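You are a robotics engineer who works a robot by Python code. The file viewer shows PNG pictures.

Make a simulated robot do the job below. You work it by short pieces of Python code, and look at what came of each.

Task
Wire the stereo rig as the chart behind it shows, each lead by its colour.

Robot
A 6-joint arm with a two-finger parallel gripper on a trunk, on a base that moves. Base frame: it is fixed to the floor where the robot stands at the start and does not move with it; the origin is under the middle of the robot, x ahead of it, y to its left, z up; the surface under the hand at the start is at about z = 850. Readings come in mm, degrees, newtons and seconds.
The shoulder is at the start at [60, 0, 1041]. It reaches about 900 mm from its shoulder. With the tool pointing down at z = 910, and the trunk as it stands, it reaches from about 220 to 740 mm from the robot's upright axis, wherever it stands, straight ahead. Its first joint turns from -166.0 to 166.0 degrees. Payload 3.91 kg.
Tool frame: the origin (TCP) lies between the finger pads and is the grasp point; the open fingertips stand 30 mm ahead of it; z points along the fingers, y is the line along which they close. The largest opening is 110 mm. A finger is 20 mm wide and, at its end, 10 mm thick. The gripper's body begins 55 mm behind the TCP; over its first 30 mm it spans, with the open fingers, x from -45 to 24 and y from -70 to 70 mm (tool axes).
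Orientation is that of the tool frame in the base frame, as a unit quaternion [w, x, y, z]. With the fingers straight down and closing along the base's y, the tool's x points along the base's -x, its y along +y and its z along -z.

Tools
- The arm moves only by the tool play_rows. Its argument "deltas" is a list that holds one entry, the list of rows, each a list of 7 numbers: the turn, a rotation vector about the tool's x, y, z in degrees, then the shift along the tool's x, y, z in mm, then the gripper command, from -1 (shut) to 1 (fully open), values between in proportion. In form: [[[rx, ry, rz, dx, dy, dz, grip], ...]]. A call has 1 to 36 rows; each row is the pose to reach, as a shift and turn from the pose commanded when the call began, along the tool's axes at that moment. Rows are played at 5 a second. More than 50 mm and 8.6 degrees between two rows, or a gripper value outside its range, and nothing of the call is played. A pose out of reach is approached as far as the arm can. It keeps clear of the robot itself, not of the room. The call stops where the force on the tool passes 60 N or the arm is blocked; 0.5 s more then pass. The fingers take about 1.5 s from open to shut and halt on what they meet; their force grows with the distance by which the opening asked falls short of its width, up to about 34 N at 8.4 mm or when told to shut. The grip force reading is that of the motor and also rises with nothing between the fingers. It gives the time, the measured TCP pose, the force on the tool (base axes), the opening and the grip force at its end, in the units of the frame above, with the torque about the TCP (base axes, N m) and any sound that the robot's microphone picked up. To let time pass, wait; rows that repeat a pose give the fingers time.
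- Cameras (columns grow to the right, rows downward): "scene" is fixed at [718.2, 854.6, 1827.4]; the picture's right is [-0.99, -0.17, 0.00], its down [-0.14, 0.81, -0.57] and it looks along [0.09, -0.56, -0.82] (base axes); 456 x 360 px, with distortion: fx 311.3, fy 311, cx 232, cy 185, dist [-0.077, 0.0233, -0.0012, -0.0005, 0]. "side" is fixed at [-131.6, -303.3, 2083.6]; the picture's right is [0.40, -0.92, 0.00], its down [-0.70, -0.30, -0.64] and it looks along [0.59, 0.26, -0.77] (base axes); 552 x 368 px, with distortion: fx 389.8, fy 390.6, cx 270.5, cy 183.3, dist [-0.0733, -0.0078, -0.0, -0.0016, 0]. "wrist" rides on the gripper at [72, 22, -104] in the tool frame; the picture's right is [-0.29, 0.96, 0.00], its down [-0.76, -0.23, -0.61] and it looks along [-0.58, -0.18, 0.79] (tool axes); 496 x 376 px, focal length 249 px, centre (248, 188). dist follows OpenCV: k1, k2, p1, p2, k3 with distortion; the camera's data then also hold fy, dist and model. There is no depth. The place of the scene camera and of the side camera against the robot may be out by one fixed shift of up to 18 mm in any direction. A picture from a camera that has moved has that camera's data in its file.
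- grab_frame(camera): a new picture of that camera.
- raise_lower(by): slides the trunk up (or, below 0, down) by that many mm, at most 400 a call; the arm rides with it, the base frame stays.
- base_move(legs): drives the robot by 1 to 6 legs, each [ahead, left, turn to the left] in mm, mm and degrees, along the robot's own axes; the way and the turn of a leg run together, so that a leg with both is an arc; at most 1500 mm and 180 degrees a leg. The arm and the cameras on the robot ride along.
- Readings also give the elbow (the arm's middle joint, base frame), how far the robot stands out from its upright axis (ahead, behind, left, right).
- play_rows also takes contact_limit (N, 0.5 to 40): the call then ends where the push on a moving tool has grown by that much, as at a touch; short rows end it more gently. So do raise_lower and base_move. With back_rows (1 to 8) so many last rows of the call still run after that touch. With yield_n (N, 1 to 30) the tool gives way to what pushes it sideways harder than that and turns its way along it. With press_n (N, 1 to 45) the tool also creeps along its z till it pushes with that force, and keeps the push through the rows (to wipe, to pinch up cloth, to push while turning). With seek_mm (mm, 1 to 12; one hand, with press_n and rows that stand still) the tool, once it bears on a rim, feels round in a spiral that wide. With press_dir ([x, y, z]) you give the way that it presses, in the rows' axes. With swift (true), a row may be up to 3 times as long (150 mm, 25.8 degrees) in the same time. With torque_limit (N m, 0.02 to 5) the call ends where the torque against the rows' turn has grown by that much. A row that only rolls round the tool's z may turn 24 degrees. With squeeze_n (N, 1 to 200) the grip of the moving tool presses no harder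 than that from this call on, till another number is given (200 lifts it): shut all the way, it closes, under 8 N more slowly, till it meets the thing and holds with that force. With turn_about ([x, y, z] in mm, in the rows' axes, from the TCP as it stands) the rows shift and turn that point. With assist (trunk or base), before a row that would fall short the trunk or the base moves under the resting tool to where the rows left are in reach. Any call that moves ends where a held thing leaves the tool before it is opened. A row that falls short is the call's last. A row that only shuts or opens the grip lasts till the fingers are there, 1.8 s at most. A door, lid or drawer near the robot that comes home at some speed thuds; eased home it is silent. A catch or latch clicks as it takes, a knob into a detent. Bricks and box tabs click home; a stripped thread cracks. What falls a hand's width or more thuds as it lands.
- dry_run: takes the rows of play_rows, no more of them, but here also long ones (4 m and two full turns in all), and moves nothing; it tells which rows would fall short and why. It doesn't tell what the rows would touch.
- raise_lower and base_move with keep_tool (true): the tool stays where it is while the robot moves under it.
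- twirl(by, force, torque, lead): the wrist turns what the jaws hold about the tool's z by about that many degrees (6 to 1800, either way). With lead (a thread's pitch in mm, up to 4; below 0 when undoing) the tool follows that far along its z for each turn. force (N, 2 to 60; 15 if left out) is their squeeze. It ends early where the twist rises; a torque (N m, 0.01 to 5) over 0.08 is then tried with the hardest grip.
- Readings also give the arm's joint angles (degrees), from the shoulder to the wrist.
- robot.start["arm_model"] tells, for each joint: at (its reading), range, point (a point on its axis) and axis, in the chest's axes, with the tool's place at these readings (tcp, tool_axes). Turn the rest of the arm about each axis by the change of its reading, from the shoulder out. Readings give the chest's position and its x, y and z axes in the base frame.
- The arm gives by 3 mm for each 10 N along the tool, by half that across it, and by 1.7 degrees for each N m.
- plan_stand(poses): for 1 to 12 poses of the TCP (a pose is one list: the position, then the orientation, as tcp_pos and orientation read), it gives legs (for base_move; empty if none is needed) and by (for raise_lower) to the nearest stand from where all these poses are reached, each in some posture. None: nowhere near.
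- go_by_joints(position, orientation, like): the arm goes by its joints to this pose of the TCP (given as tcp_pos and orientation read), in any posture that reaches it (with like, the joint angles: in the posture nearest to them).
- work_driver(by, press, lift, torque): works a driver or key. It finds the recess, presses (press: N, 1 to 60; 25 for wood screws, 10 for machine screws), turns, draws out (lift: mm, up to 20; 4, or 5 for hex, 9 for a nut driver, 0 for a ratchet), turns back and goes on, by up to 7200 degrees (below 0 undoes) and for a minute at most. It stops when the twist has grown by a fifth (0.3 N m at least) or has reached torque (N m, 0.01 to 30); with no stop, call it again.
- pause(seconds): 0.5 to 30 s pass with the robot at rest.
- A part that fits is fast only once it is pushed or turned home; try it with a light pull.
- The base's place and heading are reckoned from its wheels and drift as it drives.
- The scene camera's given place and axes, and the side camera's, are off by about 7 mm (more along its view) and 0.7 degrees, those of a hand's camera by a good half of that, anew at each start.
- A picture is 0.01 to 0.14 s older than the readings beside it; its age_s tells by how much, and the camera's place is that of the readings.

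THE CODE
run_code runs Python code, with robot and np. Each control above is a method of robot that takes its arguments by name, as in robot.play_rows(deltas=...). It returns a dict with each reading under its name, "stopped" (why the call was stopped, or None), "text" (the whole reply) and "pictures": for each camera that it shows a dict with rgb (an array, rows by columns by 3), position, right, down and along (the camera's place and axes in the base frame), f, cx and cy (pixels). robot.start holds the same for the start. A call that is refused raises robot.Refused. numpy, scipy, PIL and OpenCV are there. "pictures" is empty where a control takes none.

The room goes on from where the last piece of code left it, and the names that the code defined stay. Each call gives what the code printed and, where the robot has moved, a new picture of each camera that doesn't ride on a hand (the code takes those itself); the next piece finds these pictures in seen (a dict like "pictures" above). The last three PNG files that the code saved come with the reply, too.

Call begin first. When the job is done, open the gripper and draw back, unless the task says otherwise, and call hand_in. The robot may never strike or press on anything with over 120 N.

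Request:
begin()

```text
The code runs in /workdir/runs/start0.
clock: 0.0
tcp_pos: [375.0, -257.0, 1092.6]
orientation: [0.0, -0.001, 1.0, 0.001]
ft_force: [-0.2, -0.6, 0.4]
moment: [0.0, -0.04, -0.01]
finger_gap: 110.0
grasp_force: 0.1
joint angles: [39.2, 18.0, 0.0, 83.9, 0.0, 78.2, -39.2]
elbow: [126.4, -51.9, 1397.2]
trunk travel left (down, up): [-481.0, 109.0]
robot x, y, heading: [-1.2, -0.1, 0.2]
stands out: [430.0, 296.0, 296.0, 327.0]
chest position: [0.2, -0.5, 1040.1]
chest axes: [[1.0, 0.0, -0.0003], [0.0, 1.0, 0.0001], [0.0003, -0.0001, 1.0]]
at 0 s; pictures: scene, side
```

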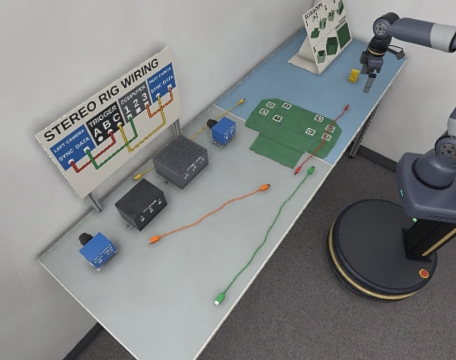

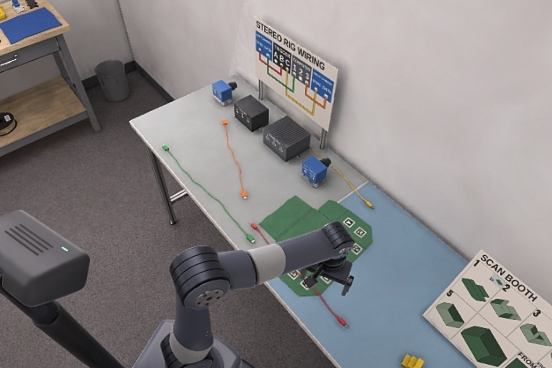

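```python
from PIL import Image
import cv2, json
s=robot.start
for k,v in s.items():
    if k!='pictures': print(k,':',v)
for c,p in s['pictures'].items():
    print(c,{k:v for k,v in p.items() if k!='rgb'})
    Image.fromarray(p['rgb']).resize((p['rgb'].shape[1]*3,p['rgb'].shape[0]*3),Image.LANCZOS).save(c+'.png')
w=robot.grab_frame(camera='wrist')
print(w.keys()); p=w['pictures']['wrist'];print({k:v for k,v in p.items() if k!='rgb'})
Image.fromarray(p['rgb']).resize((992,752),Image.LANCZOS).save('w.png')
```

```text
stopped : None
text : clock: 0.0
tcp_pos: [375.0, -257.0, 1092.6]
orientation: [0.0, -0.001, 1.0, 0.001]
ft_force: [-0.2, -0.6, 0.4]
moment: [0.0, -0.04, -0.01]
finger_gap: 110.0
grasp_force: 0.1
joint angles: [39.2, 18.0, 0.0, 83.9, 0.0, 78.2, -39.2]
elbow: [126.4, -51.9, 1397.2]
trunk travel left (down, up): [-481.0, 109.0]
robot x, y, heading: [-1.2, -0.1, 0.2]
stands out: [430.0, 296.0, 296.0, 327.0]
chest position: [0.2, -0.5, 1040.1]
chest axes: [[1.0, 0.0, -0.0003], [0.0, 1.0, 0.0001], [0.0003, -0.0001, 1.0]]
clock : 0.0
tcp_pos : [375.0, -257.0, 1092.6]
orientation : [0.0, -0.001, 1.0, 0.001]
ft_force : [-0.2, -0.6, 0.4]
moment : [0.0, -0.04, -0.01]
finger_gap : 110.0
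grasp_force : 0.1
joint angles : [39.2, 18.0, 0.0, 83.9, 0.0, 78.2, -39.2]
elbow : [126.4, -51.9, 1397.2]
trunk travel left (down, up) : [-481.0, 109.0]
robot x, y, heading : [-1.2, -0.1, 0.2]
stands out : [430.0, 296.0, 296.0, 327.0]
chest position : [0.2, -0.5, 1040.1]
chest axes : [[1.0, 0.0, -0.0003], [0.0, 1.0, 0.0001], [0.0003, -0.0001, 1.0]]
arm_model : {'at': [39.25, 17.98, 0.0, 83.86, 0.0, 78.16, -39.24], 'range': [[-164.0, 164.0], [-84.0, 118.0], [0.0, 0.0], [2.0, 152.0], [-164.0, 164.0], [-115.0, 115.0], [-172.0, 172.0]], 'point': [[59.7, 0.1, -165.4], [59.6, 0.1, 0.2], [85.7, -21.3, 104.1], [124.5, -53.0, 355.7], [201.2, -115.6, 304.3], [374.4, -257.1, 257.5], [374.4, -257.1, 187.5]], 'axis': [[0.0003, -0.0001, -1.0], [0.6326, 0.7744, 0.0002], [0.0, 0.0, 0.0], [0.6326, 0.7744, 0.0002], [0.758, -0.6192, -0.2049], [0.6326, 0.7745, 0.0001], [0.0002, 0.0, -1.0]], 'slides': [False, False, False, False, False, False, False], 'tcp': [374.4, -257.1, 52.5], 'tool_axes': [[-1.0, 0.0, -0.0002], [0.0, 1.0, 0.0], [0.0002, 0.0, -1.0]]}
scene {'position': array([ 718.2,  854.6, 1827.4]), 'right': array([-0.986 , -0.1665,  0.    ]), 'down': array([-0.1371,  0.8114, -0.5681]), 'along': array([ 0.0946, -0.5602, -0.8229]), 'f': 311.3, 'cx': 232.0, 'cy': 185.0, 'fy': 311.0, 'dist': array([-0.077 ,  0.0233, -0.0012, -0.0005,  0.    ]), 'model': 'radial', 'age_s': 0.077}
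wrist {'position': array([ 301.3, -233.2, 1197.1]), 'right': array([ 0.2905,  0.9569, -0.    ]), 'down': array([ 0.7608, -0.2309,  0.6066]), 'along': array([ 0.5804, -0.1763, -0.795 ]), 'f': 249.2, 'cx': 248.0, 'cy': 188.0, 'age_s': 0.037}
side {'position': array([-131.6, -303.3, 2083.6]), 'right': array([ 0.3984, -0.9172,  0.    ]), 'down': array([-0.7021, -0.305 , -0.6435]), 'along': array([ 0.5902,  0.2564, -0.7655]), 'f': 389.8, 'cx': 270.5, 'cy': 183.3, 'fy': 390.6, 'dist': array([-0.0733, -0.0078, -0.    , -0.0016,  0.    ]), 'model': 'radial', 'age_s': 0.071}
dict_keys(['stopped', 'text', 'taken', 'pictures'])
{'position': array([ 301.3, -233.2, 1197.1]), 'right': array([ 0.2905,  0.9569, -0.    ]), 'down': array([ 0.7608, -0.2309,  0.6066]), 'along': array([ 0.5804, -0.1763, -0.795 ]), 'f': 249.2, 'cx': 248.0, 'cy': 188.0, 'age_s': 0.037}
at 0 s; pictures: wrist.png, side.png, w.png
```

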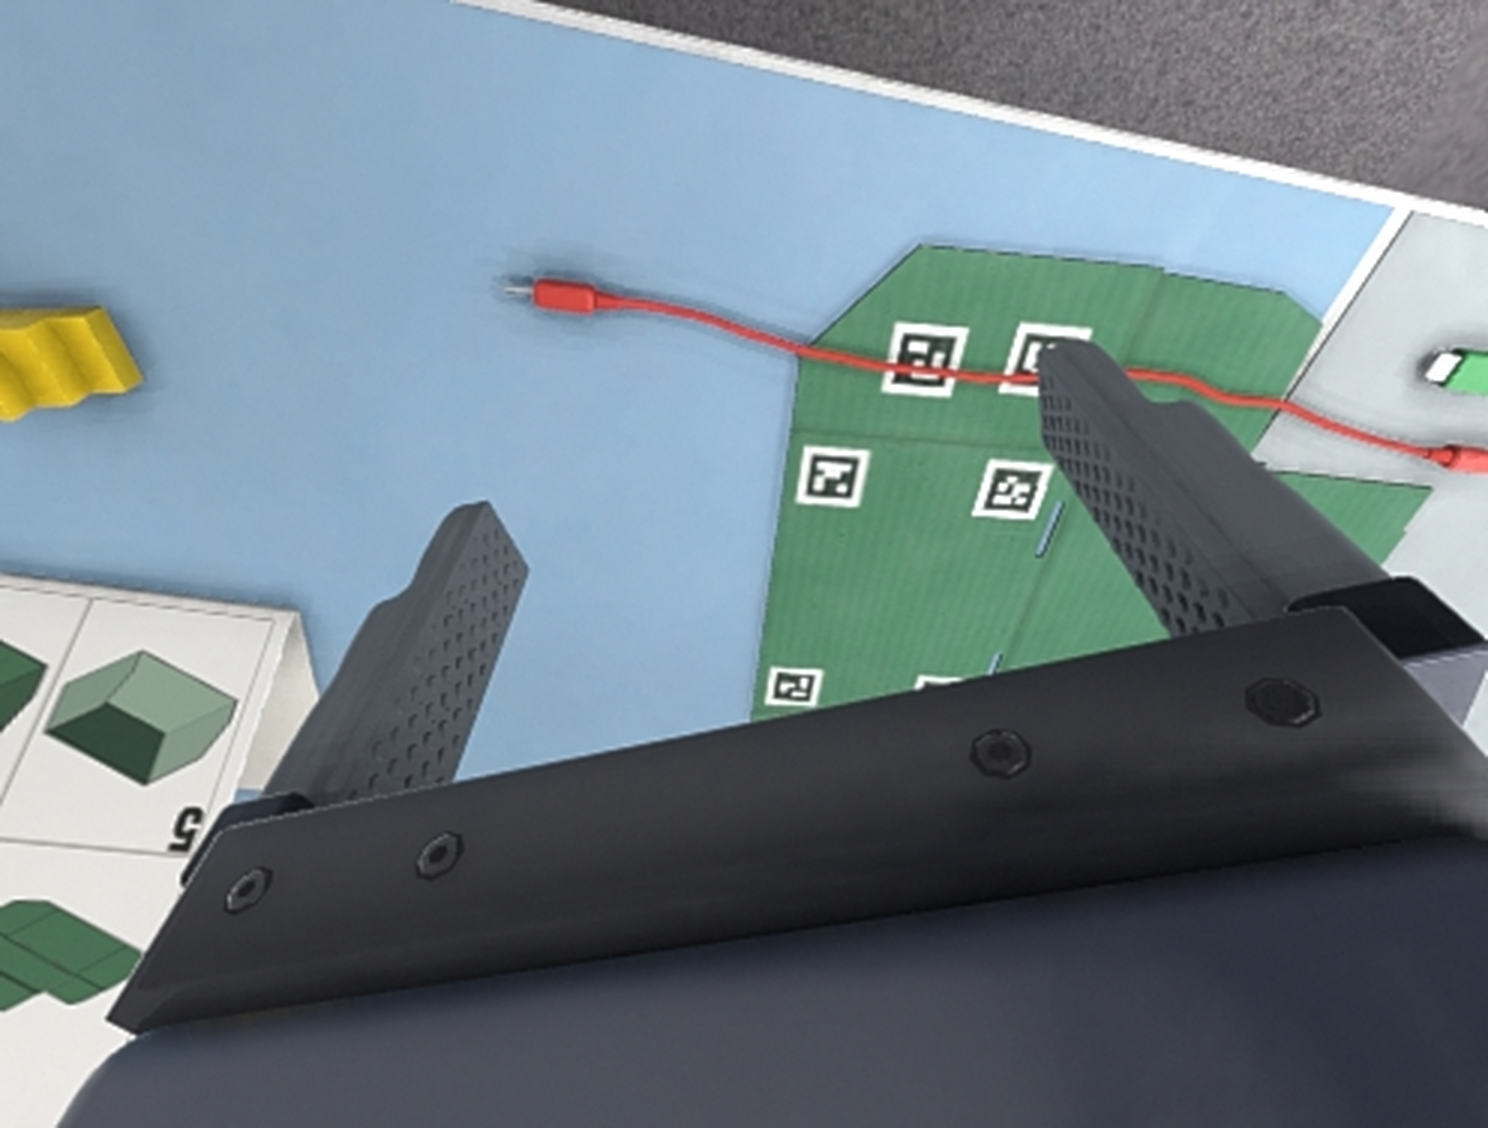

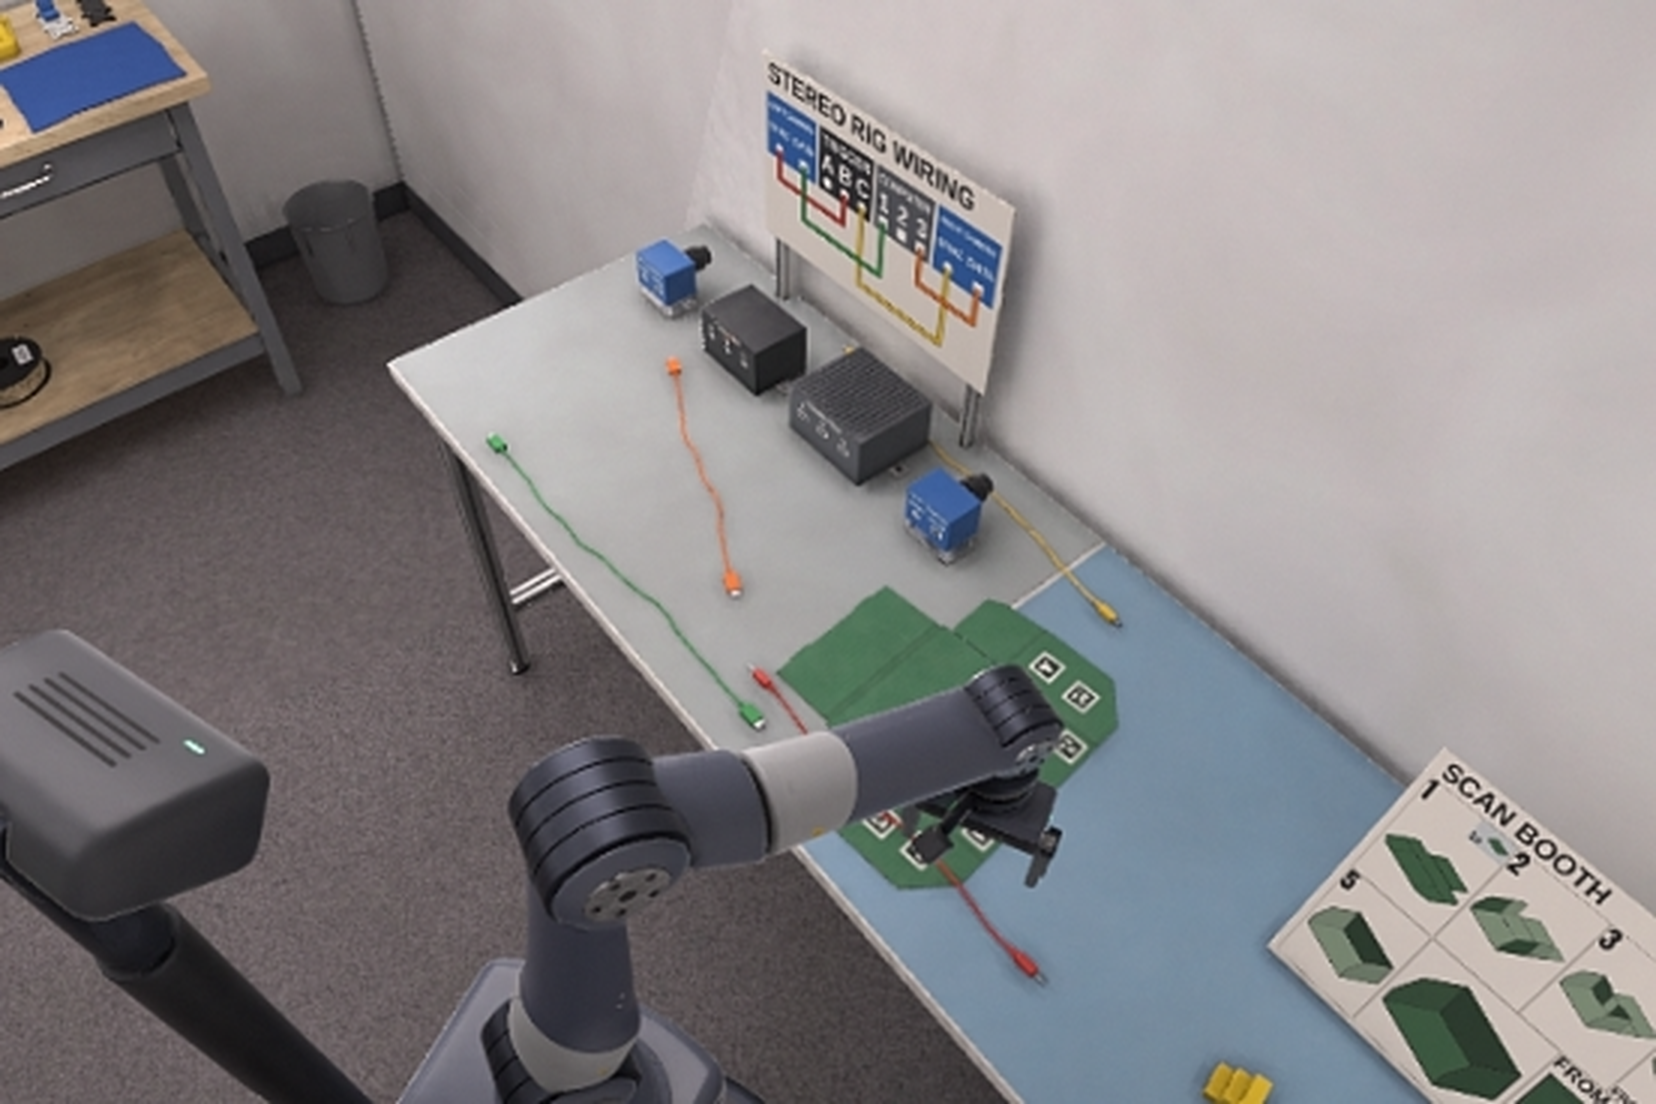

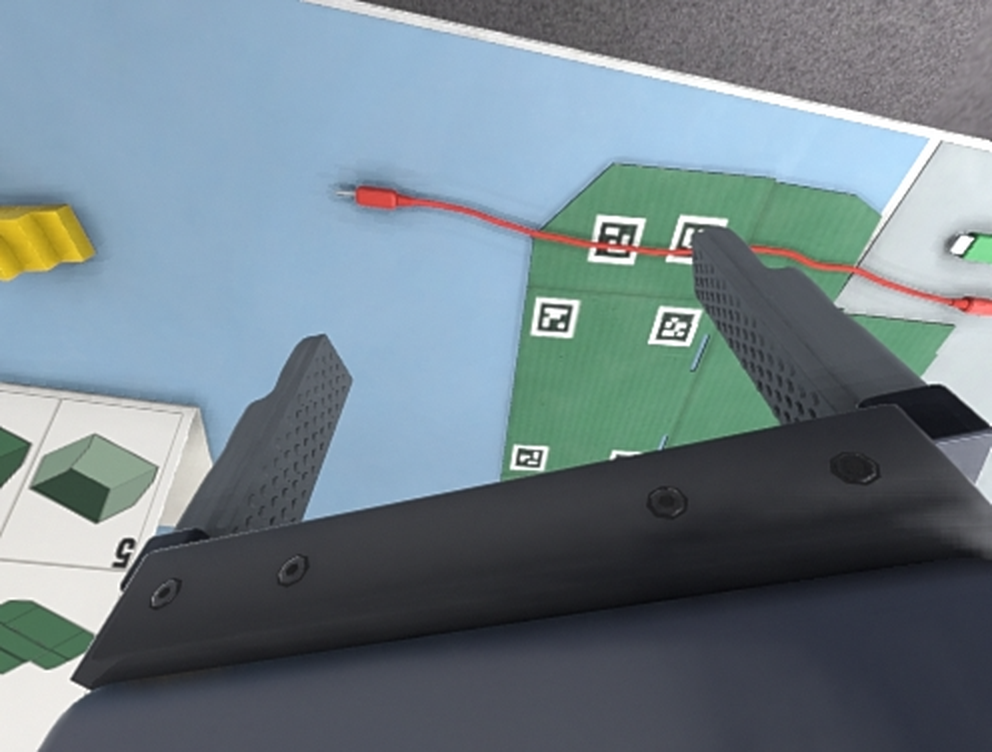

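View /workdir/runs/start0/scene.png

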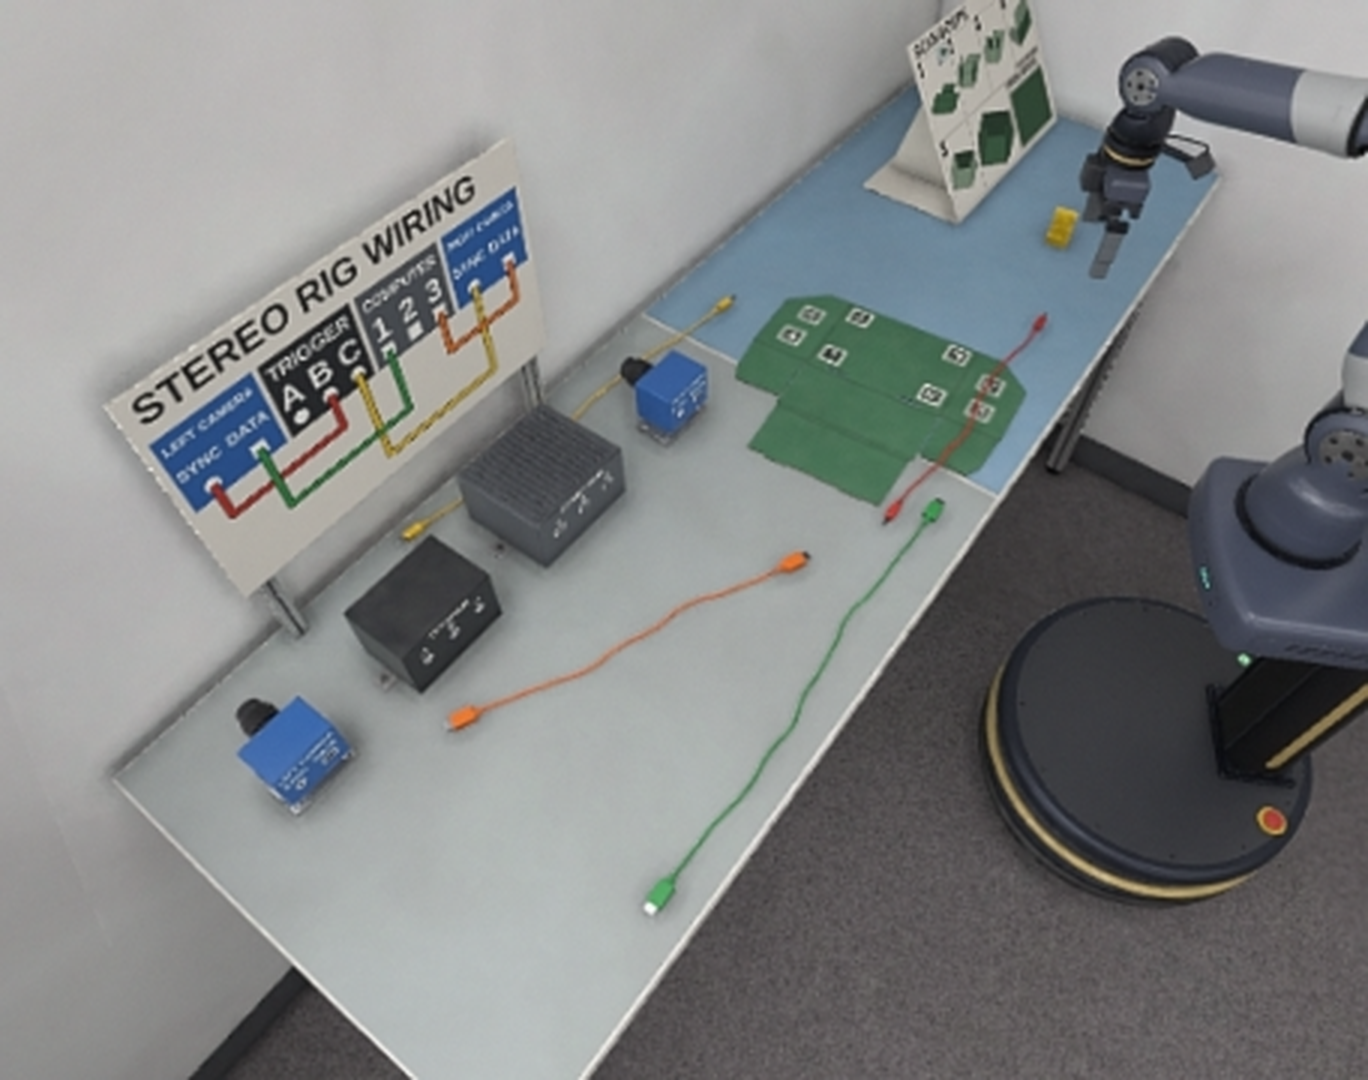

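```python
from scipy.spatial.transform import Rotation as Rot
np.set_printoptions(precision=2,suppress=True,linewidth=160)
def ray(p,u,v):
    K=np.array([[p['f'],0,p['cx']],[0,p.get('fy',p['f']),p['cy']],[0,0,1.]])
    if 'dist' in p:
        x,y=cv2.undistortPoints(np.array([[[u,v]]],float),K,np.array(p['dist']))[0,0]
    else: x,y=(u-p['cx'])/p['f'],(v-p['cy'])/p['f']
    d=x*np.array(p['right'])+y*np.array(p['down'])+np.array(p['along'])
    return np.array(p['position'],float),d/np.linalg.norm(d)
def onz(p,u,v,z=850):
    o,d=ray(p,u,v); return o+d*(z-o[2])/d[2]
def proj(p,X):
    X=np.atleast_2d(X).astype(float)-p['position']
    c=np.stack([X@p['right'],X@p['down'],X@p['along']],1)
    K=np.array([[p['f'],0,p['cx']],[0,p.get('fy',p['f']),p['cy']],[0,0,1.]])
    return cv2.projectPoints(c,np.zeros(3),np.zeros(3),K,np.array(p.get('dist',np.zeros(5)),float))[0][:,0]
def tri(obs):
    A=np.zeros((3,3));b=np.zeros(3)
    for p,u,v in obs:
        o,d=ray(p,u,v);M=np.eye(3)-np.outer(d,d);A+=M;b+=M@o
    X=np.linalg.solve(A,b)
    return X,[float(np.linalg.norm(np.cross(X-ray(p,u,v)[0],ray(p,u,v)[1]))) for p,u,v in obs]
S0=s['pictures']['scene'];D0=s['pictures']['side']
pts={'green L':((659,894),(497,442)),'green R':((932,512),(752,714)),'orange L':((463,717),(673,366)),'orange R':((793,563),(733,582)),'red L':((893,511),(763,678)),'red R':((1041,323),(1025,965)),'yel R':((724,304),(1106,611)),'yel L':((414,531),(850,350)),
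'table farL':((113,775),(700,226)),'seam far':((642,315),(1105,545)),'chart TL':((105,405),(765,50)),'chart TR':((512,140),(1016,208)),'chart BR':((548,347),(985,393)),'chart BL':((247,597),(778,238)),
'comp front R top':((623,449),(862,447)),'comp front L top':((545,521),(791,393)),'trig frontL top':((410,658),(702,313)),'trig frontR top':((492,574),(755,358)),
'camL':((283,745),(668,257)),'camR':((672,375),(942,490))}
for k,(a,b) in pts.items():
    a=np.array(a)/3-.33;b=np.array(b)/3-.33
    X,e=tri([(S0,*a),(D0,*b)]);print(k,X,np.array(e),onz(S0,*a),onz(D0,*b))
for a in [(997,495),(590,1078),(1220,178),(410,1078)]: print(onz(S0,a[0]/3,a[1]/3))
print(onz(D0,388/3,365/3))
```

```text
green L [801.76 614.07 874.  ] [6.21 6.21] [798.63 611.89 850.  ] [826.39 629.72 850.  ]
green R [540.41  72.52 859.09] [3.56 3.56] [536.05  67.9  850.  ] [548.82  73.71 850.  ]
orange L [1057.58  457.18  867.34] [7.15 7.15] [1057.05  454.76  850.  ] [1083.28  466.68  850.  ]
orange R [713.12 183.73 861.65] [5.28 5.28] [708.87 179.64 850.  ] [726.66 186.38 850.  ]
red L [591.74  81.61 861.93] [3.72 3.72] [587.34  74.95 850.  ] [602.49  83.77 850.  ]
red R [ 376.2  -329.95  856.08] [0.49 0.49] [ 373.72 -336.92  850.  ] [ 379.18 -330.34  850.  ]
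yel R [ 870.25 -288.24  856.84] [3.01 3.01] [ 868.89 -293.03  850.  ] [ 879.42 -289.35  850.  ]
yel L [1200.89  216.5   867.33] [8.43 8.43] [1201.08  211.75  850.  ] [1231.51  222.74  850.  ]
table farL [1424.95  595.1   859.38] [3.56 3.56] [1427.71  594.54  850.  ] [1442.15  602.21  850.  ]
seam far [ 995.43 -258.11  842.03] [2.69 2.69] [ 990.88 -246.25  850.  ] [ 991.54 -259.35  850.  ]
chart TL [1309.21  400.94 1274.63] [9.89 9.89] [1739.     67.98  850.  ] [2095.42  777.19  850.  ]
chart TR [1078.49  -41.28 1269.87] [9.68 9.68] [1331.84 -690.63  850.  ] [1728.46   93.71  850.  ]
chart BR [1075.59  -36.26  971.66] [8.92 8.92] [1116.88 -152.41  850.  ] [1221.33   -9.11  850.  ]
chart BL [1316.84  392.95  953.56] [9.03 9.03] [1376.62  345.32  850.  ] [1464.41  457.06  850.  ]
comp front R top [945.86  94.86 934.87] [6.47 6.47] [961.4   28.86 850.  ] [1034.06  122.62  850.  ]
comp front L top [1009.2   227.7   938.18] [2.22 2.22] [1035.85  167.48  850.  ] [1100.05  268.17  850.  ]
trig frontL top [1112.02  428.73  939.38] [8.23 8.23] [1142.96  392.06  850.  ] [1220.75  485.02  850.  ]
trig frontR top [1053.24  308.76  938.19] [5.87 5.87] [1080.48  259.49  850.  ] [1152.59  354.97  850.  ]
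camL [1214.56  546.42  937.85] [12.63 12.63] [1249.48  524.51  850.  ] [1336.32  611.11  850.  ]
camR [906.21 -36.11 943.58] [5.76 5.76] [ 920.8  -124.22  850.  ] [999.07 -15.93 850.  ]
[448.34  25.52 850.  ]
[828.99 791.7  850.  ]
[  16.76 -805.76  850.  ]
[995.24 822.12 850.  ]
[903.95 888.81 850.  ]
at 0 s; pictures: none, as the robot has not moved
```

```python
TH=np.radians(-27)
def setT(th):
    global TH,RT
    TH=th; RT=Rot.from_euler('z',th).as_matrix()
setT(TH)
def toT(X): return np.asarray(X,float)@RT
def toB(X): return RT@np.asarray(X,float)
for k,(a,b) in pts.items():
    a=np.array(a)/3-.33;b=np.array(b)/3-.33
    X,e=tri([(S0,*a),(D0,*b)]);print(k,toT(X))
print('leg',toT(onz(S0,1055/3,470/3,0)),toT(onz(D0,517/3,668/3,0)))
print('edge',[toT(onz(S0,a[0]/3,a[1]/3)) for a in [(997,495),(590,1078),(1220,178),(410,1078)]],toT(onz(D0,388/3,365/3)))
print('stand',[toT(onz(S0,a[0]/3,a[1]/3)) for a in [(865,185),(957,222),(1057,122),(1060,240)]])
print('card',[toT(onz(S0,a[0]/3,a[1]/3)) for a in [(737,374),(785,298),(832,294),(1008,366),(1026,400),(975,470),(882,505),(750,447)]])
print('chest',tri([(S0,1215/3,458/3),(D0,715/3,1065/3)]),tri([(S0,1225/3,640/3),(D0,490/3,962/3)]))
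print('posts',toT(onz(S0,298/3,632/3)),toT(onz(D0,783/3,297/3)),toT(onz(D0,967/3,445/3)))
```

```text
green L [435.59 911.13 874.  ]
green R [448.58 309.96 859.09]
orange L [734.76 887.48 867.34]
orange R [551.98 487.46 861.65]
red L [490.2  341.36 861.93]
red R [ 484.99 -123.2   856.08]
yel R [906.26 138.26 856.84]
yel L [971.71 738.09 867.33]
table farL [ 999.47 1177.15  859.38]
seam far [1004.11  221.94  842.03]
chart TL [ 984.49  951.61 1274.63]
chart TR [ 979.68  452.85 1269.87]
chart BR [974.82 456.   971.66]
chart BL [994.91 947.95 953.56]
comp front R top [799.7  513.93 934.87]
comp front L top [795.83 661.05 938.18]
trig frontL top [796.18 886.85 939.38]
trig frontR top [798.27 753.27 938.19]
camL [ 834.11 1038.26  937.85]
camR [823.83 379.23 943.58]
leg [ 421.04 -688.34    0.  ] [ 434.48 1168.87    0.  ]
edge [array([387.89, 226.28, 850.  ]), array([ 379.21, 1081.77,  850.  ]), array([ 380.74, -710.32,  850.  ]), array([ 513.53, 1184.34,  850.  ])] [ 401.92 1202.32  850.  ]
stand [array([ 890.14, -278.22,  850.  ]), array([ 708.51, -281.3 ,  850.  ]), array([ 699.99, -693.42,  850.  ]), array([ 544.94, -345.77,  850.  ])]
card [array([798.85, 249.37, 850.  ]), array([835.66,  64.86, 850.  ]), array([781.16,  11.69, 850.  ]), array([483.83,  -9.21, 850.  ]), array([431.82,  39.4 , 850.  ]), array([431.81, 204.75, 850.  ]), array([504.19, 334.1 , 850.  ]), array([702.46, 355.19, 850.  ])]
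chest (array([149.7 , -76.42, 869.  ]), [0.341742870112431, 0.3417428701124693]) (array([158.64, 199.58, 835.53]), [4.383190638683963, 4.383190638684098])
posts [975.36 926.68 850.  ] [997.94 930.51 850.  ] [989.56 479.69 850.  ]
at 0 s; pictures: none, as the robot has not moved
```

```python
last=robot.start
def q2R(q): return Rot.from_quat([q[1],q[2],q[3],q[0]]).as_matrix()
def R2q(R):
    q=Rot.from_matrix(R).as_quat(); return [float(q[3]),float(q[0]),float(q[1]),float(q[2])]
def pose(r=None):
    r=r or last
    return RT.T@np.array(r['tcp_pos']),RT.T@q2R(r['orientation'])
def ori(yaw=0,pitch=0,roll=0):
    # table frame. yaw: heading of the 'forward' (-x tool); pitch>0: fingers lean forward; roll about forward axis
    return Rot.from_euler('ZYX',[yaw,-pitch,roll],degrees=True).as_matrix()@np.diag([-1.,1,-1])
def angs(R):
    e=Rot.from_matrix(R@np.diag([-1.,1,-1])).as_euler('ZYX',degrees=True); return np.array([e[0],-e[1],e[2]])
def show(r=None,tag=''):
    r=r or last;P,R=pose(r)
    print(tag,'t',r['clock'],'P',P,'ypr',angs(R),'F',toT(r['ft_force']),'M',toT(r['moment']),'gap',r['finger_gap'],r['grasp_force'],'stop',r['stopped'],[ (k,r[k]) for k in r if 'sound' in k or 'heard' in k])
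G=1.0
def g_of(mm): return float(np.clip(mm/55-1,-1,1))
r=robot.base_move(legs=[[0,0,-27.2],[0,700,0]]);last=r;print(r['text']);show()
```

```text
clock: 5.3
tcp_pos: [532.4, 216.2, 1092.3]
orientation: [-0.001, 0.25, 0.968, 0.0]
ft_force: [-0.5, 1.0, 0.5]
moment: [-0.07, -0.02, -0.01]
finger_gap: 110.0
grasp_force: 0.0
joint angles: [39.2, 18.0, 0.0, 83.8, 0.0, 78.2, -39.2]
elbow: [412.3, 516.9, 1398.0]
trunk travel left (down, up): [-481.0, 109.0]
robot x, y, heading: [329.1, 621.3, -29.0]
stands out: [430.0, 296.0, 296.0, 327.0]
chest position: [329.8, 622.8, 1039.7]
chest axes: [[0.8746, -0.4849, -0.0003], [0.4849, 0.8746, 0.0002], [0.0002, -0.0003, 1.0]]
 t 5.3 P [ 376.22  434.34 1092.3 ] ypr [-1.96 -0.11 -0.03] F [-0.9   0.66  0.5 ] M [-0.05 -0.05 -0.01] gap 110.0 0.0 stop None []
at 5 s; pictures: scene, side
```

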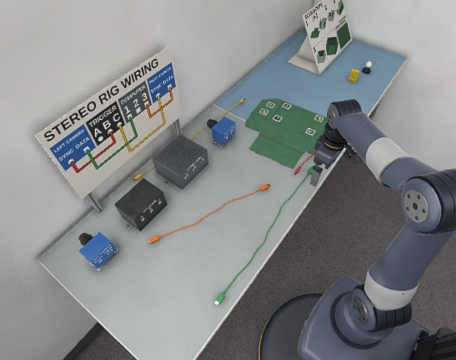

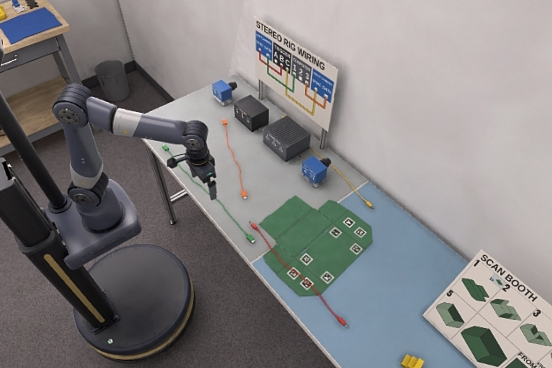

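```python
def rows_to(P0,R0,way,g,step=30,astep=6,ease=True):
    rows=[];Pa,Ra=P0,R0
    for (Pb,Rb) in way:
        Pb=np.array(Pb,float); Rb=Ra if Rb is None else Rb
        rv=Rot.from_matrix(Ra.T@Rb).as_rotvec()
        n=int(max(1,np.ceil(np.linalg.norm(Pb-Pa)/step),np.ceil(np.degrees(np.linalg.norm(rv))/astep)))
        for i in range(1,n+1):
            t=i/n
            rows.append((Pa+(Pb-Pa)*t,Ra@Rot.from_rotvec(rv*t).as_matrix()))
        Pa,Ra=Pb,Rb
    return rows
def rel(P0,R0,poses,g):
    return [[*map(float,np.degrees(Rot.from_matrix(R0.T@R).as_rotvec())),*map(float,R0.T@(P-P0)),float(g)] for P,R in poses]
def path(way,step=30,astep=6,hold=1,quiet=False,**kw):
    global last
    P0,R0=pose()
    ps=rows_to(P0,R0,way,G,step,astep); ps+= [ps[-1]]*hold
    while ps:
        ch,ps=ps[:36],ps[36:]
        last=robot.play_rows(deltas=[rel(P0,R0,ch,G)],**kw)
        if last['stopped']: break
        P0,R0=ch[-1]
    if not quiet or last['stopped']: show()
    e=np.linalg.norm(pose()[0]-np.array(way[-1][0]))
    if e>3 and not last['stopped']: print('  off by',round(e,1))
    return last
def move(P,R=None,**kw): return path([(P,R)],**kw)
def dry(way,step=45,astep=8):
    P0,R0=pose(); ps=[(np.array(p,float),r) for p,r in way]
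    return robot.dry_run(deltas=[rel(P0,R0,ps,G)])['text']
def grip(mm,n=2,**kw):
    global G,last
    G=g_of(mm); last=robot.play_rows(deltas=[[[0,0,0,0,0,0,G]]*n],**kw); show(tag='grip')
PICS={}
def camT(p):
    q=dict(p)
    for k in ('position','right','down','along'): q[k]=toT(p[k])
    return q
def snap(name=None,cam='wrist',sc=2,flip=True,save=True):
    p=camT(robot.grab_frame(camera=cam)['pictures'][cam]); p['pose']=pose()
    if name: PICS[name]=p
    if save:
        im=Image.fromarray(p['rgb']); im=im.resize((im.width*sc,im.height*sc),Image.LANCZOS)
        im.save((name or cam)+'.png')
    return p
def crop(p,u,v,w=40,h=None,sc=10,name='crop',marks=None,grid=10,gain=None):
    from PIL import ImageDraw
    h=h or w
    u0,v0=int(round(u-w)),int(round(v-h))
    a=p['rgb']
    if gain: a=(255*(a/255.)**gain).astype(np.uint8)
    im=Image.fromarray(a).crop((u0,v0,u0+2*w,v0+2*h)).resize((2*w*sc,2*h*sc),Image.BICUBIC)
    d=ImageDraw.Draw(im)
    if grid:
        for x in range((u0//grid+1)*grid,u0+2*w,grid):
            X=(x-u0+.5)*sc; d.line([(X,0),(X,8)],fill=(255,255,0)); d.text((X+2,8),str(x),fill=(255,255,0))
        for y in range((v0//grid+1)*grid,v0+2*h,grid):
            Y=(y-v0+.5)*sc; d.line([(0,Y),(8,Y)],fill=(255,255,0)); d.text((10,Y-4),str(y),fill=(255,255,0))
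    if marks is not None:
        for (x,y) in marks:
            X,Y=(x-u0+.5)*sc,(y-v0+.5)*sc; d.line([(X-4,Y),(X+4,Y)],fill=(255,0,255)); d.line([(X,Y-4),(X,Y+4)],fill=(255,0,255))
    if name: im.save(name+'.png')
    return im
def baseT():
    x,y,h=last['robot x, y, heading']; return toT([x,y,0])[:2],h-np.degrees(TH)
last=robot.base_move(legs=[[0,0,2.0],[110,0,0]]);print(baseT())
move([600,700,1080],ori(0,15,0))
p=snap('v1')
```

```text
(array([119.32, 706.58]), np.float64(-0.10000000000000142))
 t 10.3 P [ 600.94  700.8  1082.  ] ypr [-0.08 14.86  0.15] F [ 0.4   0.54 -0.4 ] M [0.03 0.04 0.02] gap 110.0 0.0 stop None []
at 10 s; pictures: scene, side, v1.png
```

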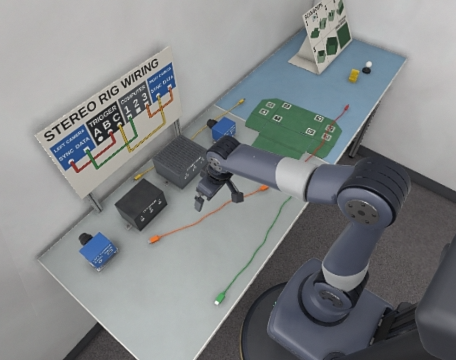

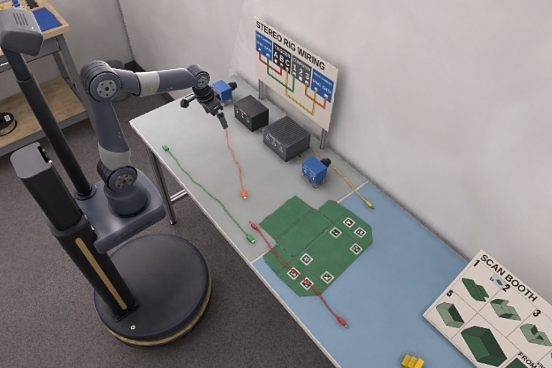

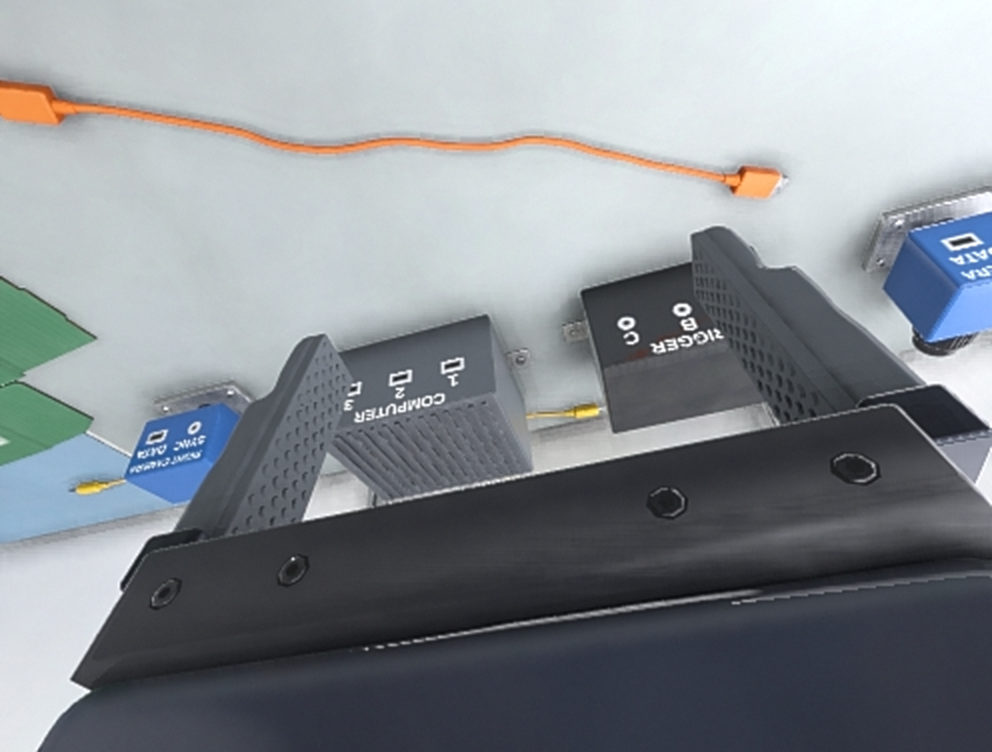

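```python
def snap(name=None,cam='wrist',sc=2,save=True):
    p=camT(robot.grab_frame(camera=cam)['pictures'][cam]); p['pose']=pose()
    if cam=='wrist':
        p['rgb']=np.ascontiguousarray(p['rgb'][::-1,::-1]); p['right']=-p['right']; p['down']=-p['down']; p['cx']=247.5;p['cy']=187.5
    if name: PICS[name]=p
    if save:
        im=Image.fromarray(p['rgb']); im=im.resize((im.width*sc,im.height*sc),Image.LANCZOS)
        im.save((name or cam)+'.png')
    return p
move([715,590,935],ori(0,30,0)); snap('comp1')
move([715,820,935],ori(0,30,0)); snap('trig1')
move([715,1020,935],ori(0,30,0)); snap('camL1')
```

```text
t 13.1 P [712.87 589.71 933.4 ] ypr [-0.06 30.16 -0.01] F [ 0.31 -0.18 -0.7 ] M [-0.04 -0.02  0.04] gap 110.0 0.0 stop None []
 t 16.0 P [715.35 817.91 932.9 ] ypr [-0.06 30.16 -0.01] F [-0.76 -0.27  0.1 ] M [-0.03  0.03  0.03] gap 110.0 0.1 stop None []
 t 18.0 P [ 714.66 1020.81  938.8 ] ypr [-0.03 30.19 -0.14] F [-0.35 -0.63 -0.4 ] M [-0.    0.01 -0.03] gap 110.0 0.0 stop None []
  off by 3.9
at 18 s; pictures: scene, side, comp1.png, trig1.png, camL1.png
```

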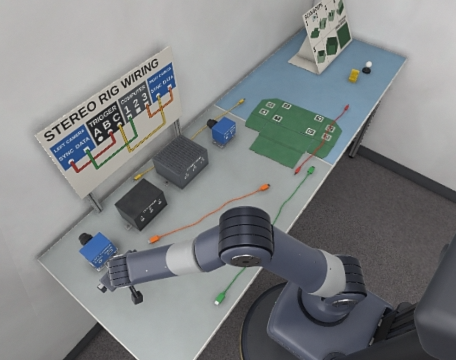

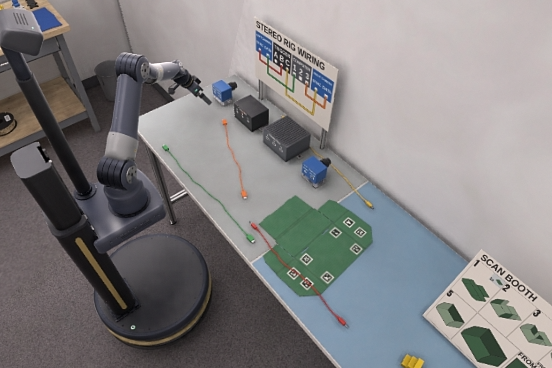

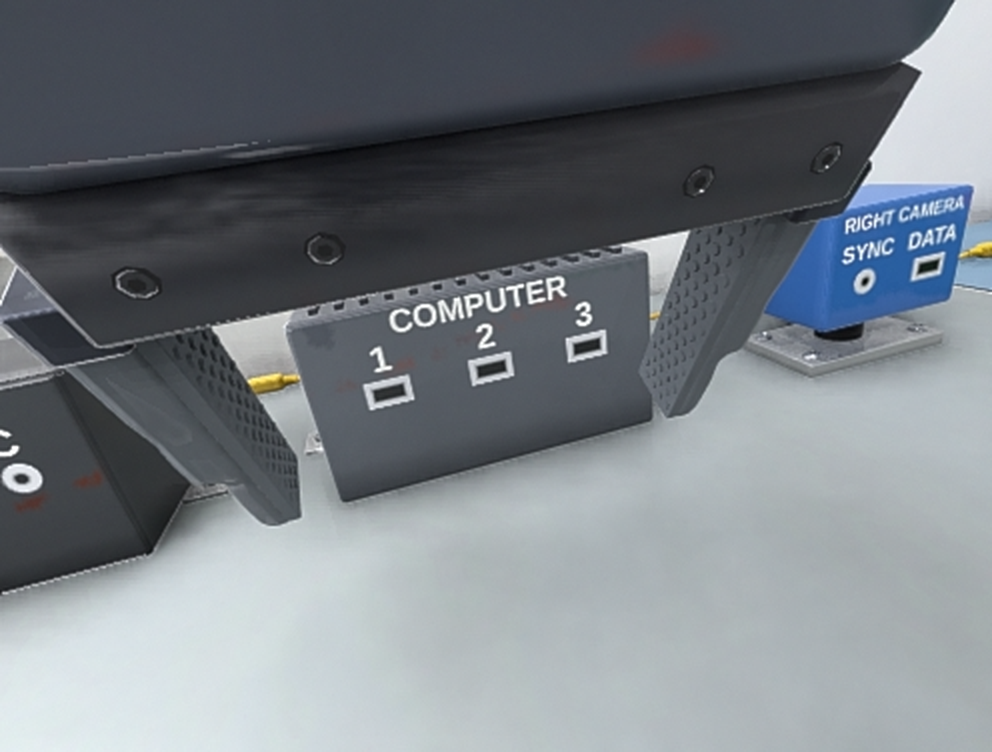

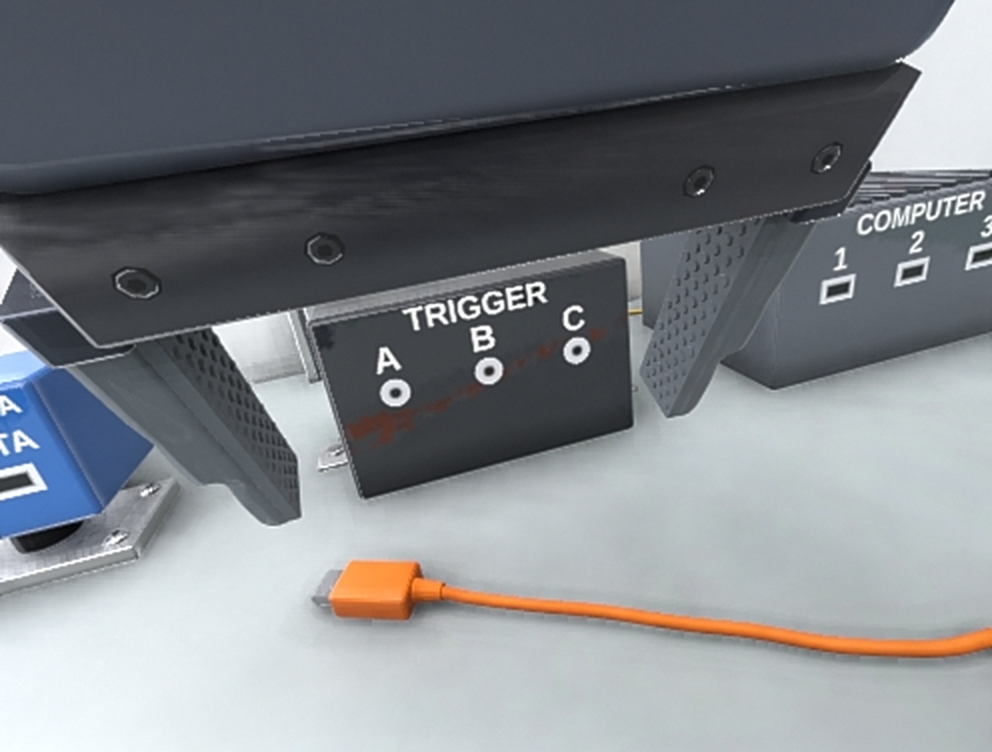

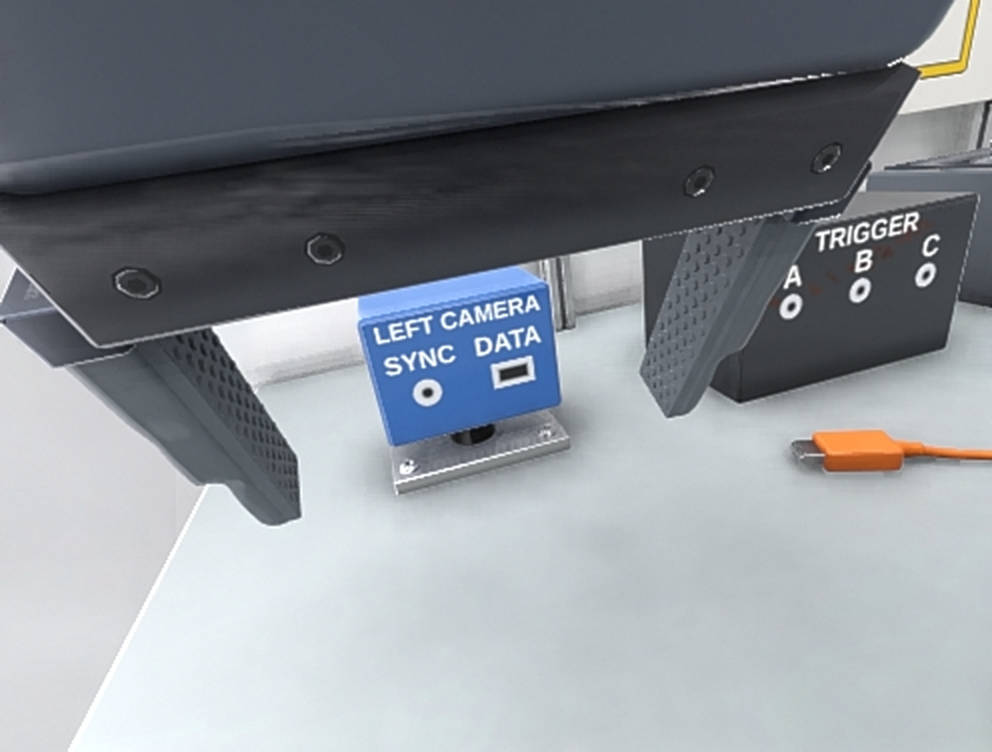

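```python
last=robot.pause(seconds=1);show()
def px(u,v,sc=2): return ((u+.5)/sc-.5,(v+.5)/sc-.5)
man={'comp1':{'1':(389,392),'2':(491,368),'3':(586,346),'C':(20,478),'RS':(864,281),'RD':(928,266)},
'trig1':{'A':(395,392),'B':(488,370),'C':(576,350),'1':(837,289),'2':(911,272)},
'camL1':{'LS':(427,392),'LD':(513,372),'A':(791,306),'B':(860,290),'C':(925,275)}}
for k in ['1','2','A','B','C']:
    print(k,tri([(PICS[n],*px(*man[n][k])) for n in man if k in man[n]]))
def ona(p,u,v,a):
    o,d=ray(p,u,v); return o+d*(a-o[0])/d[0]
for n in man:
    for k in man[n]: print(n,k,ona(PICS[n],*px(*man[n][k]),795))
def view(name,P,R,**kw):
    global last
    move(P,R,hold=3,**kw); return snap(name,save=False)
view('c1',[700,1000,950],ori(25,15,0))
view('c2',[720,1060,945],ori(-25,10,0))
view('c3',[690,900,990],ori(0,0,0))
view('c4',[700,820,950],ori(-30,35,0))
view('c5',[720,760,950],ori(35,10,0))
view('c6',[690,700,980],ori(0,30,20))
view('c7',[690,640,980],ori(0,25,-20))
view('c8',[720,560,945],ori(30,5,0))
view('c9',[700,500,950],ori(-25,20,0))
view('c10',[715,390,935],ori(0,30,0))
view('c11',[720,380,945],ori(30,10,0))
view('c12',[720,420,945],ori(-20,0,0))
def sheet(names,out='sheet',cols=3,sc=1):
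    ims=[PICS[n]['rgb'] for n in names]
    while len(ims)%cols: ims.append(np.zeros_like(ims[0]))
    a=np.vstack([np.hstack(ims[i:i+cols]) for i in range(0,len(ims),cols)])
    im=Image.fromarray(a); im.resize((int(im.width*sc),int(im.height*sc)),Image.LANCZOS).save(out+'.png')
sheet(['c%d'%i for i in range(1,13)])
```

```text
t 19.0 P [ 714.83 1021.35  939.  ] ypr [ 0.44 29.77 -0.49] F [-0.67 -0.68  0.2 ] M [ 0.    0.01 -0.03] gap 110.0 0.1 stop None []
1 (array([802.06, 620.01, 901.54]), [0.8001836144632621, 0.8001836144631649])
2 (array([801.69, 573.85, 901.41]), [0.8823247936781428, 0.8823247936780846])
A (array([800.38, 846.71, 902.6 ]), [0.08551790144943258, 0.08551790144948229])
B (array([799.45, 805.66, 902.8 ]), [0.03682728265225011, 0.03682728265226632])
C (array([801.42, 762.53, 902.22]), [1.3459216133067367, 1.1002084296963919, 0.9794198218703065])
comp1 1 [795.   619.72 905.33]
comp1 2 [795.   575.15 905.15]
comp1 3 [795.   530.53 904.8 ]
comp1 C [795.   756.86 906.21]
comp1 RS [795.   378.9  903.95]
comp1 RD [795.   338.71 903.74]
trig1 A [795.   846.58 904.76]
trig1 B [795.   806.47 904.71]
trig1 C [795.   765.92 904.27]
trig1 1 [795.   627.47 903.67]
trig1 2 [795.   582.34 903.31]
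camL1 LS [ 795.   1034.41  905.83]
camL1 LD [795.   995.81 905.52]
camL1 A [795.   851.94 905.07]
camL1 B [795.   810.88 904.74]
camL1 C [795.   769.87 904.36]
 t 20.7 P [ 700.23 1000.22  947.1 ] ypr [25.07 15.28  0.61] F [ 0.28 -0.98 -0.1 ] M [ 0.03 -0.01 -0.02] gap 110.0 0.0 stop None []
 t 23.2 P [ 721.65 1059.28  944.8 ] ypr [-24.99  10.26  -0.62] F [-0.1   0.85 -1.  ] M [0.02 0.   0.02] gap 110.0 0.0 stop None []
 t 25.1 P [689.03 902.59 989.7 ] ypr [-0.18 -0.08  0.33] F [-1.11 -0.9   0.4 ] M [ 0.    0.   -0.02] gap 110.0 0.1 stop None []
 t 27.4 P [700.06 817.3  950.2 ] ypr [-29.67  34.78  -0.02] F [ 0.13  0.18 -0.4 ] M [-0.01  0.   -0.02] gap 110.0 0.2 stop None []
 t 30.5 P [718.12 758.94 949.9 ] ypr [34.61 10.45 -0.12] F [ 0.58 -0.26 -0.7 ] M [ 0.03 -0.02  0.02] gap 110.0 0.0 stop None []
 t 33.2 P [691.42 700.55 980.4 ] ypr [ 0.32 29.84 19.65] F [ 0.4  -0.13  0.8 ] M [0.03 0.01 0.01] gap 110.0 0.1 stop None []
 t 35.3 P [689.68 640.97 981.  ] ypr [  0.13  25.42 -19.74] F [-0.48 -1.03 -0.7 ] M [-0.02 -0.03  0.01] gap 110.0 0.1 stop None []
 t 37.6 P [719.76 560.56 943.9 ] ypr [29.63  4.48  0.24] F [ 0.62  0.32 -0.5 ] M [0.   0.04 0.02] gap 110.0 0.0 stop None []
 t 40.3 P [700.01 499.54 949.4 ] ypr [-25.08  20.41  -0.03] F [-0.35 -0.63  0.3 ] M [ 0.04 -0.   -0.01] gap 110.0 0.0 stop None []
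 t 42.0 P [716.33 387.32 933.7 ] ypr [ 0.11 30.23  0.2 ] F [0.4  0.09 0.1 ] M [ 0.01  0.02 -0.03] gap 110.0 0.1 stop None []
  off by 3.3
 t 43.9 P [718.92 382.02 946.1 ] ypr [29.88  9.64 -0.01] F [-0.4  -0.32 -0.4 ] M [-0.    0.01 -0.02] gap 110.0 0.0 stop None []
 t 46.4 P [720.74 418.98 944.3 ] ypr [-19.77  -0.     0.  ] F [-0.26 -1.25 -0.2 ] M [-0.   -0.01 -0.04] gap 110.0 0.2 stop None []
at 46 s; pictures: scene, side, sheet.png
```

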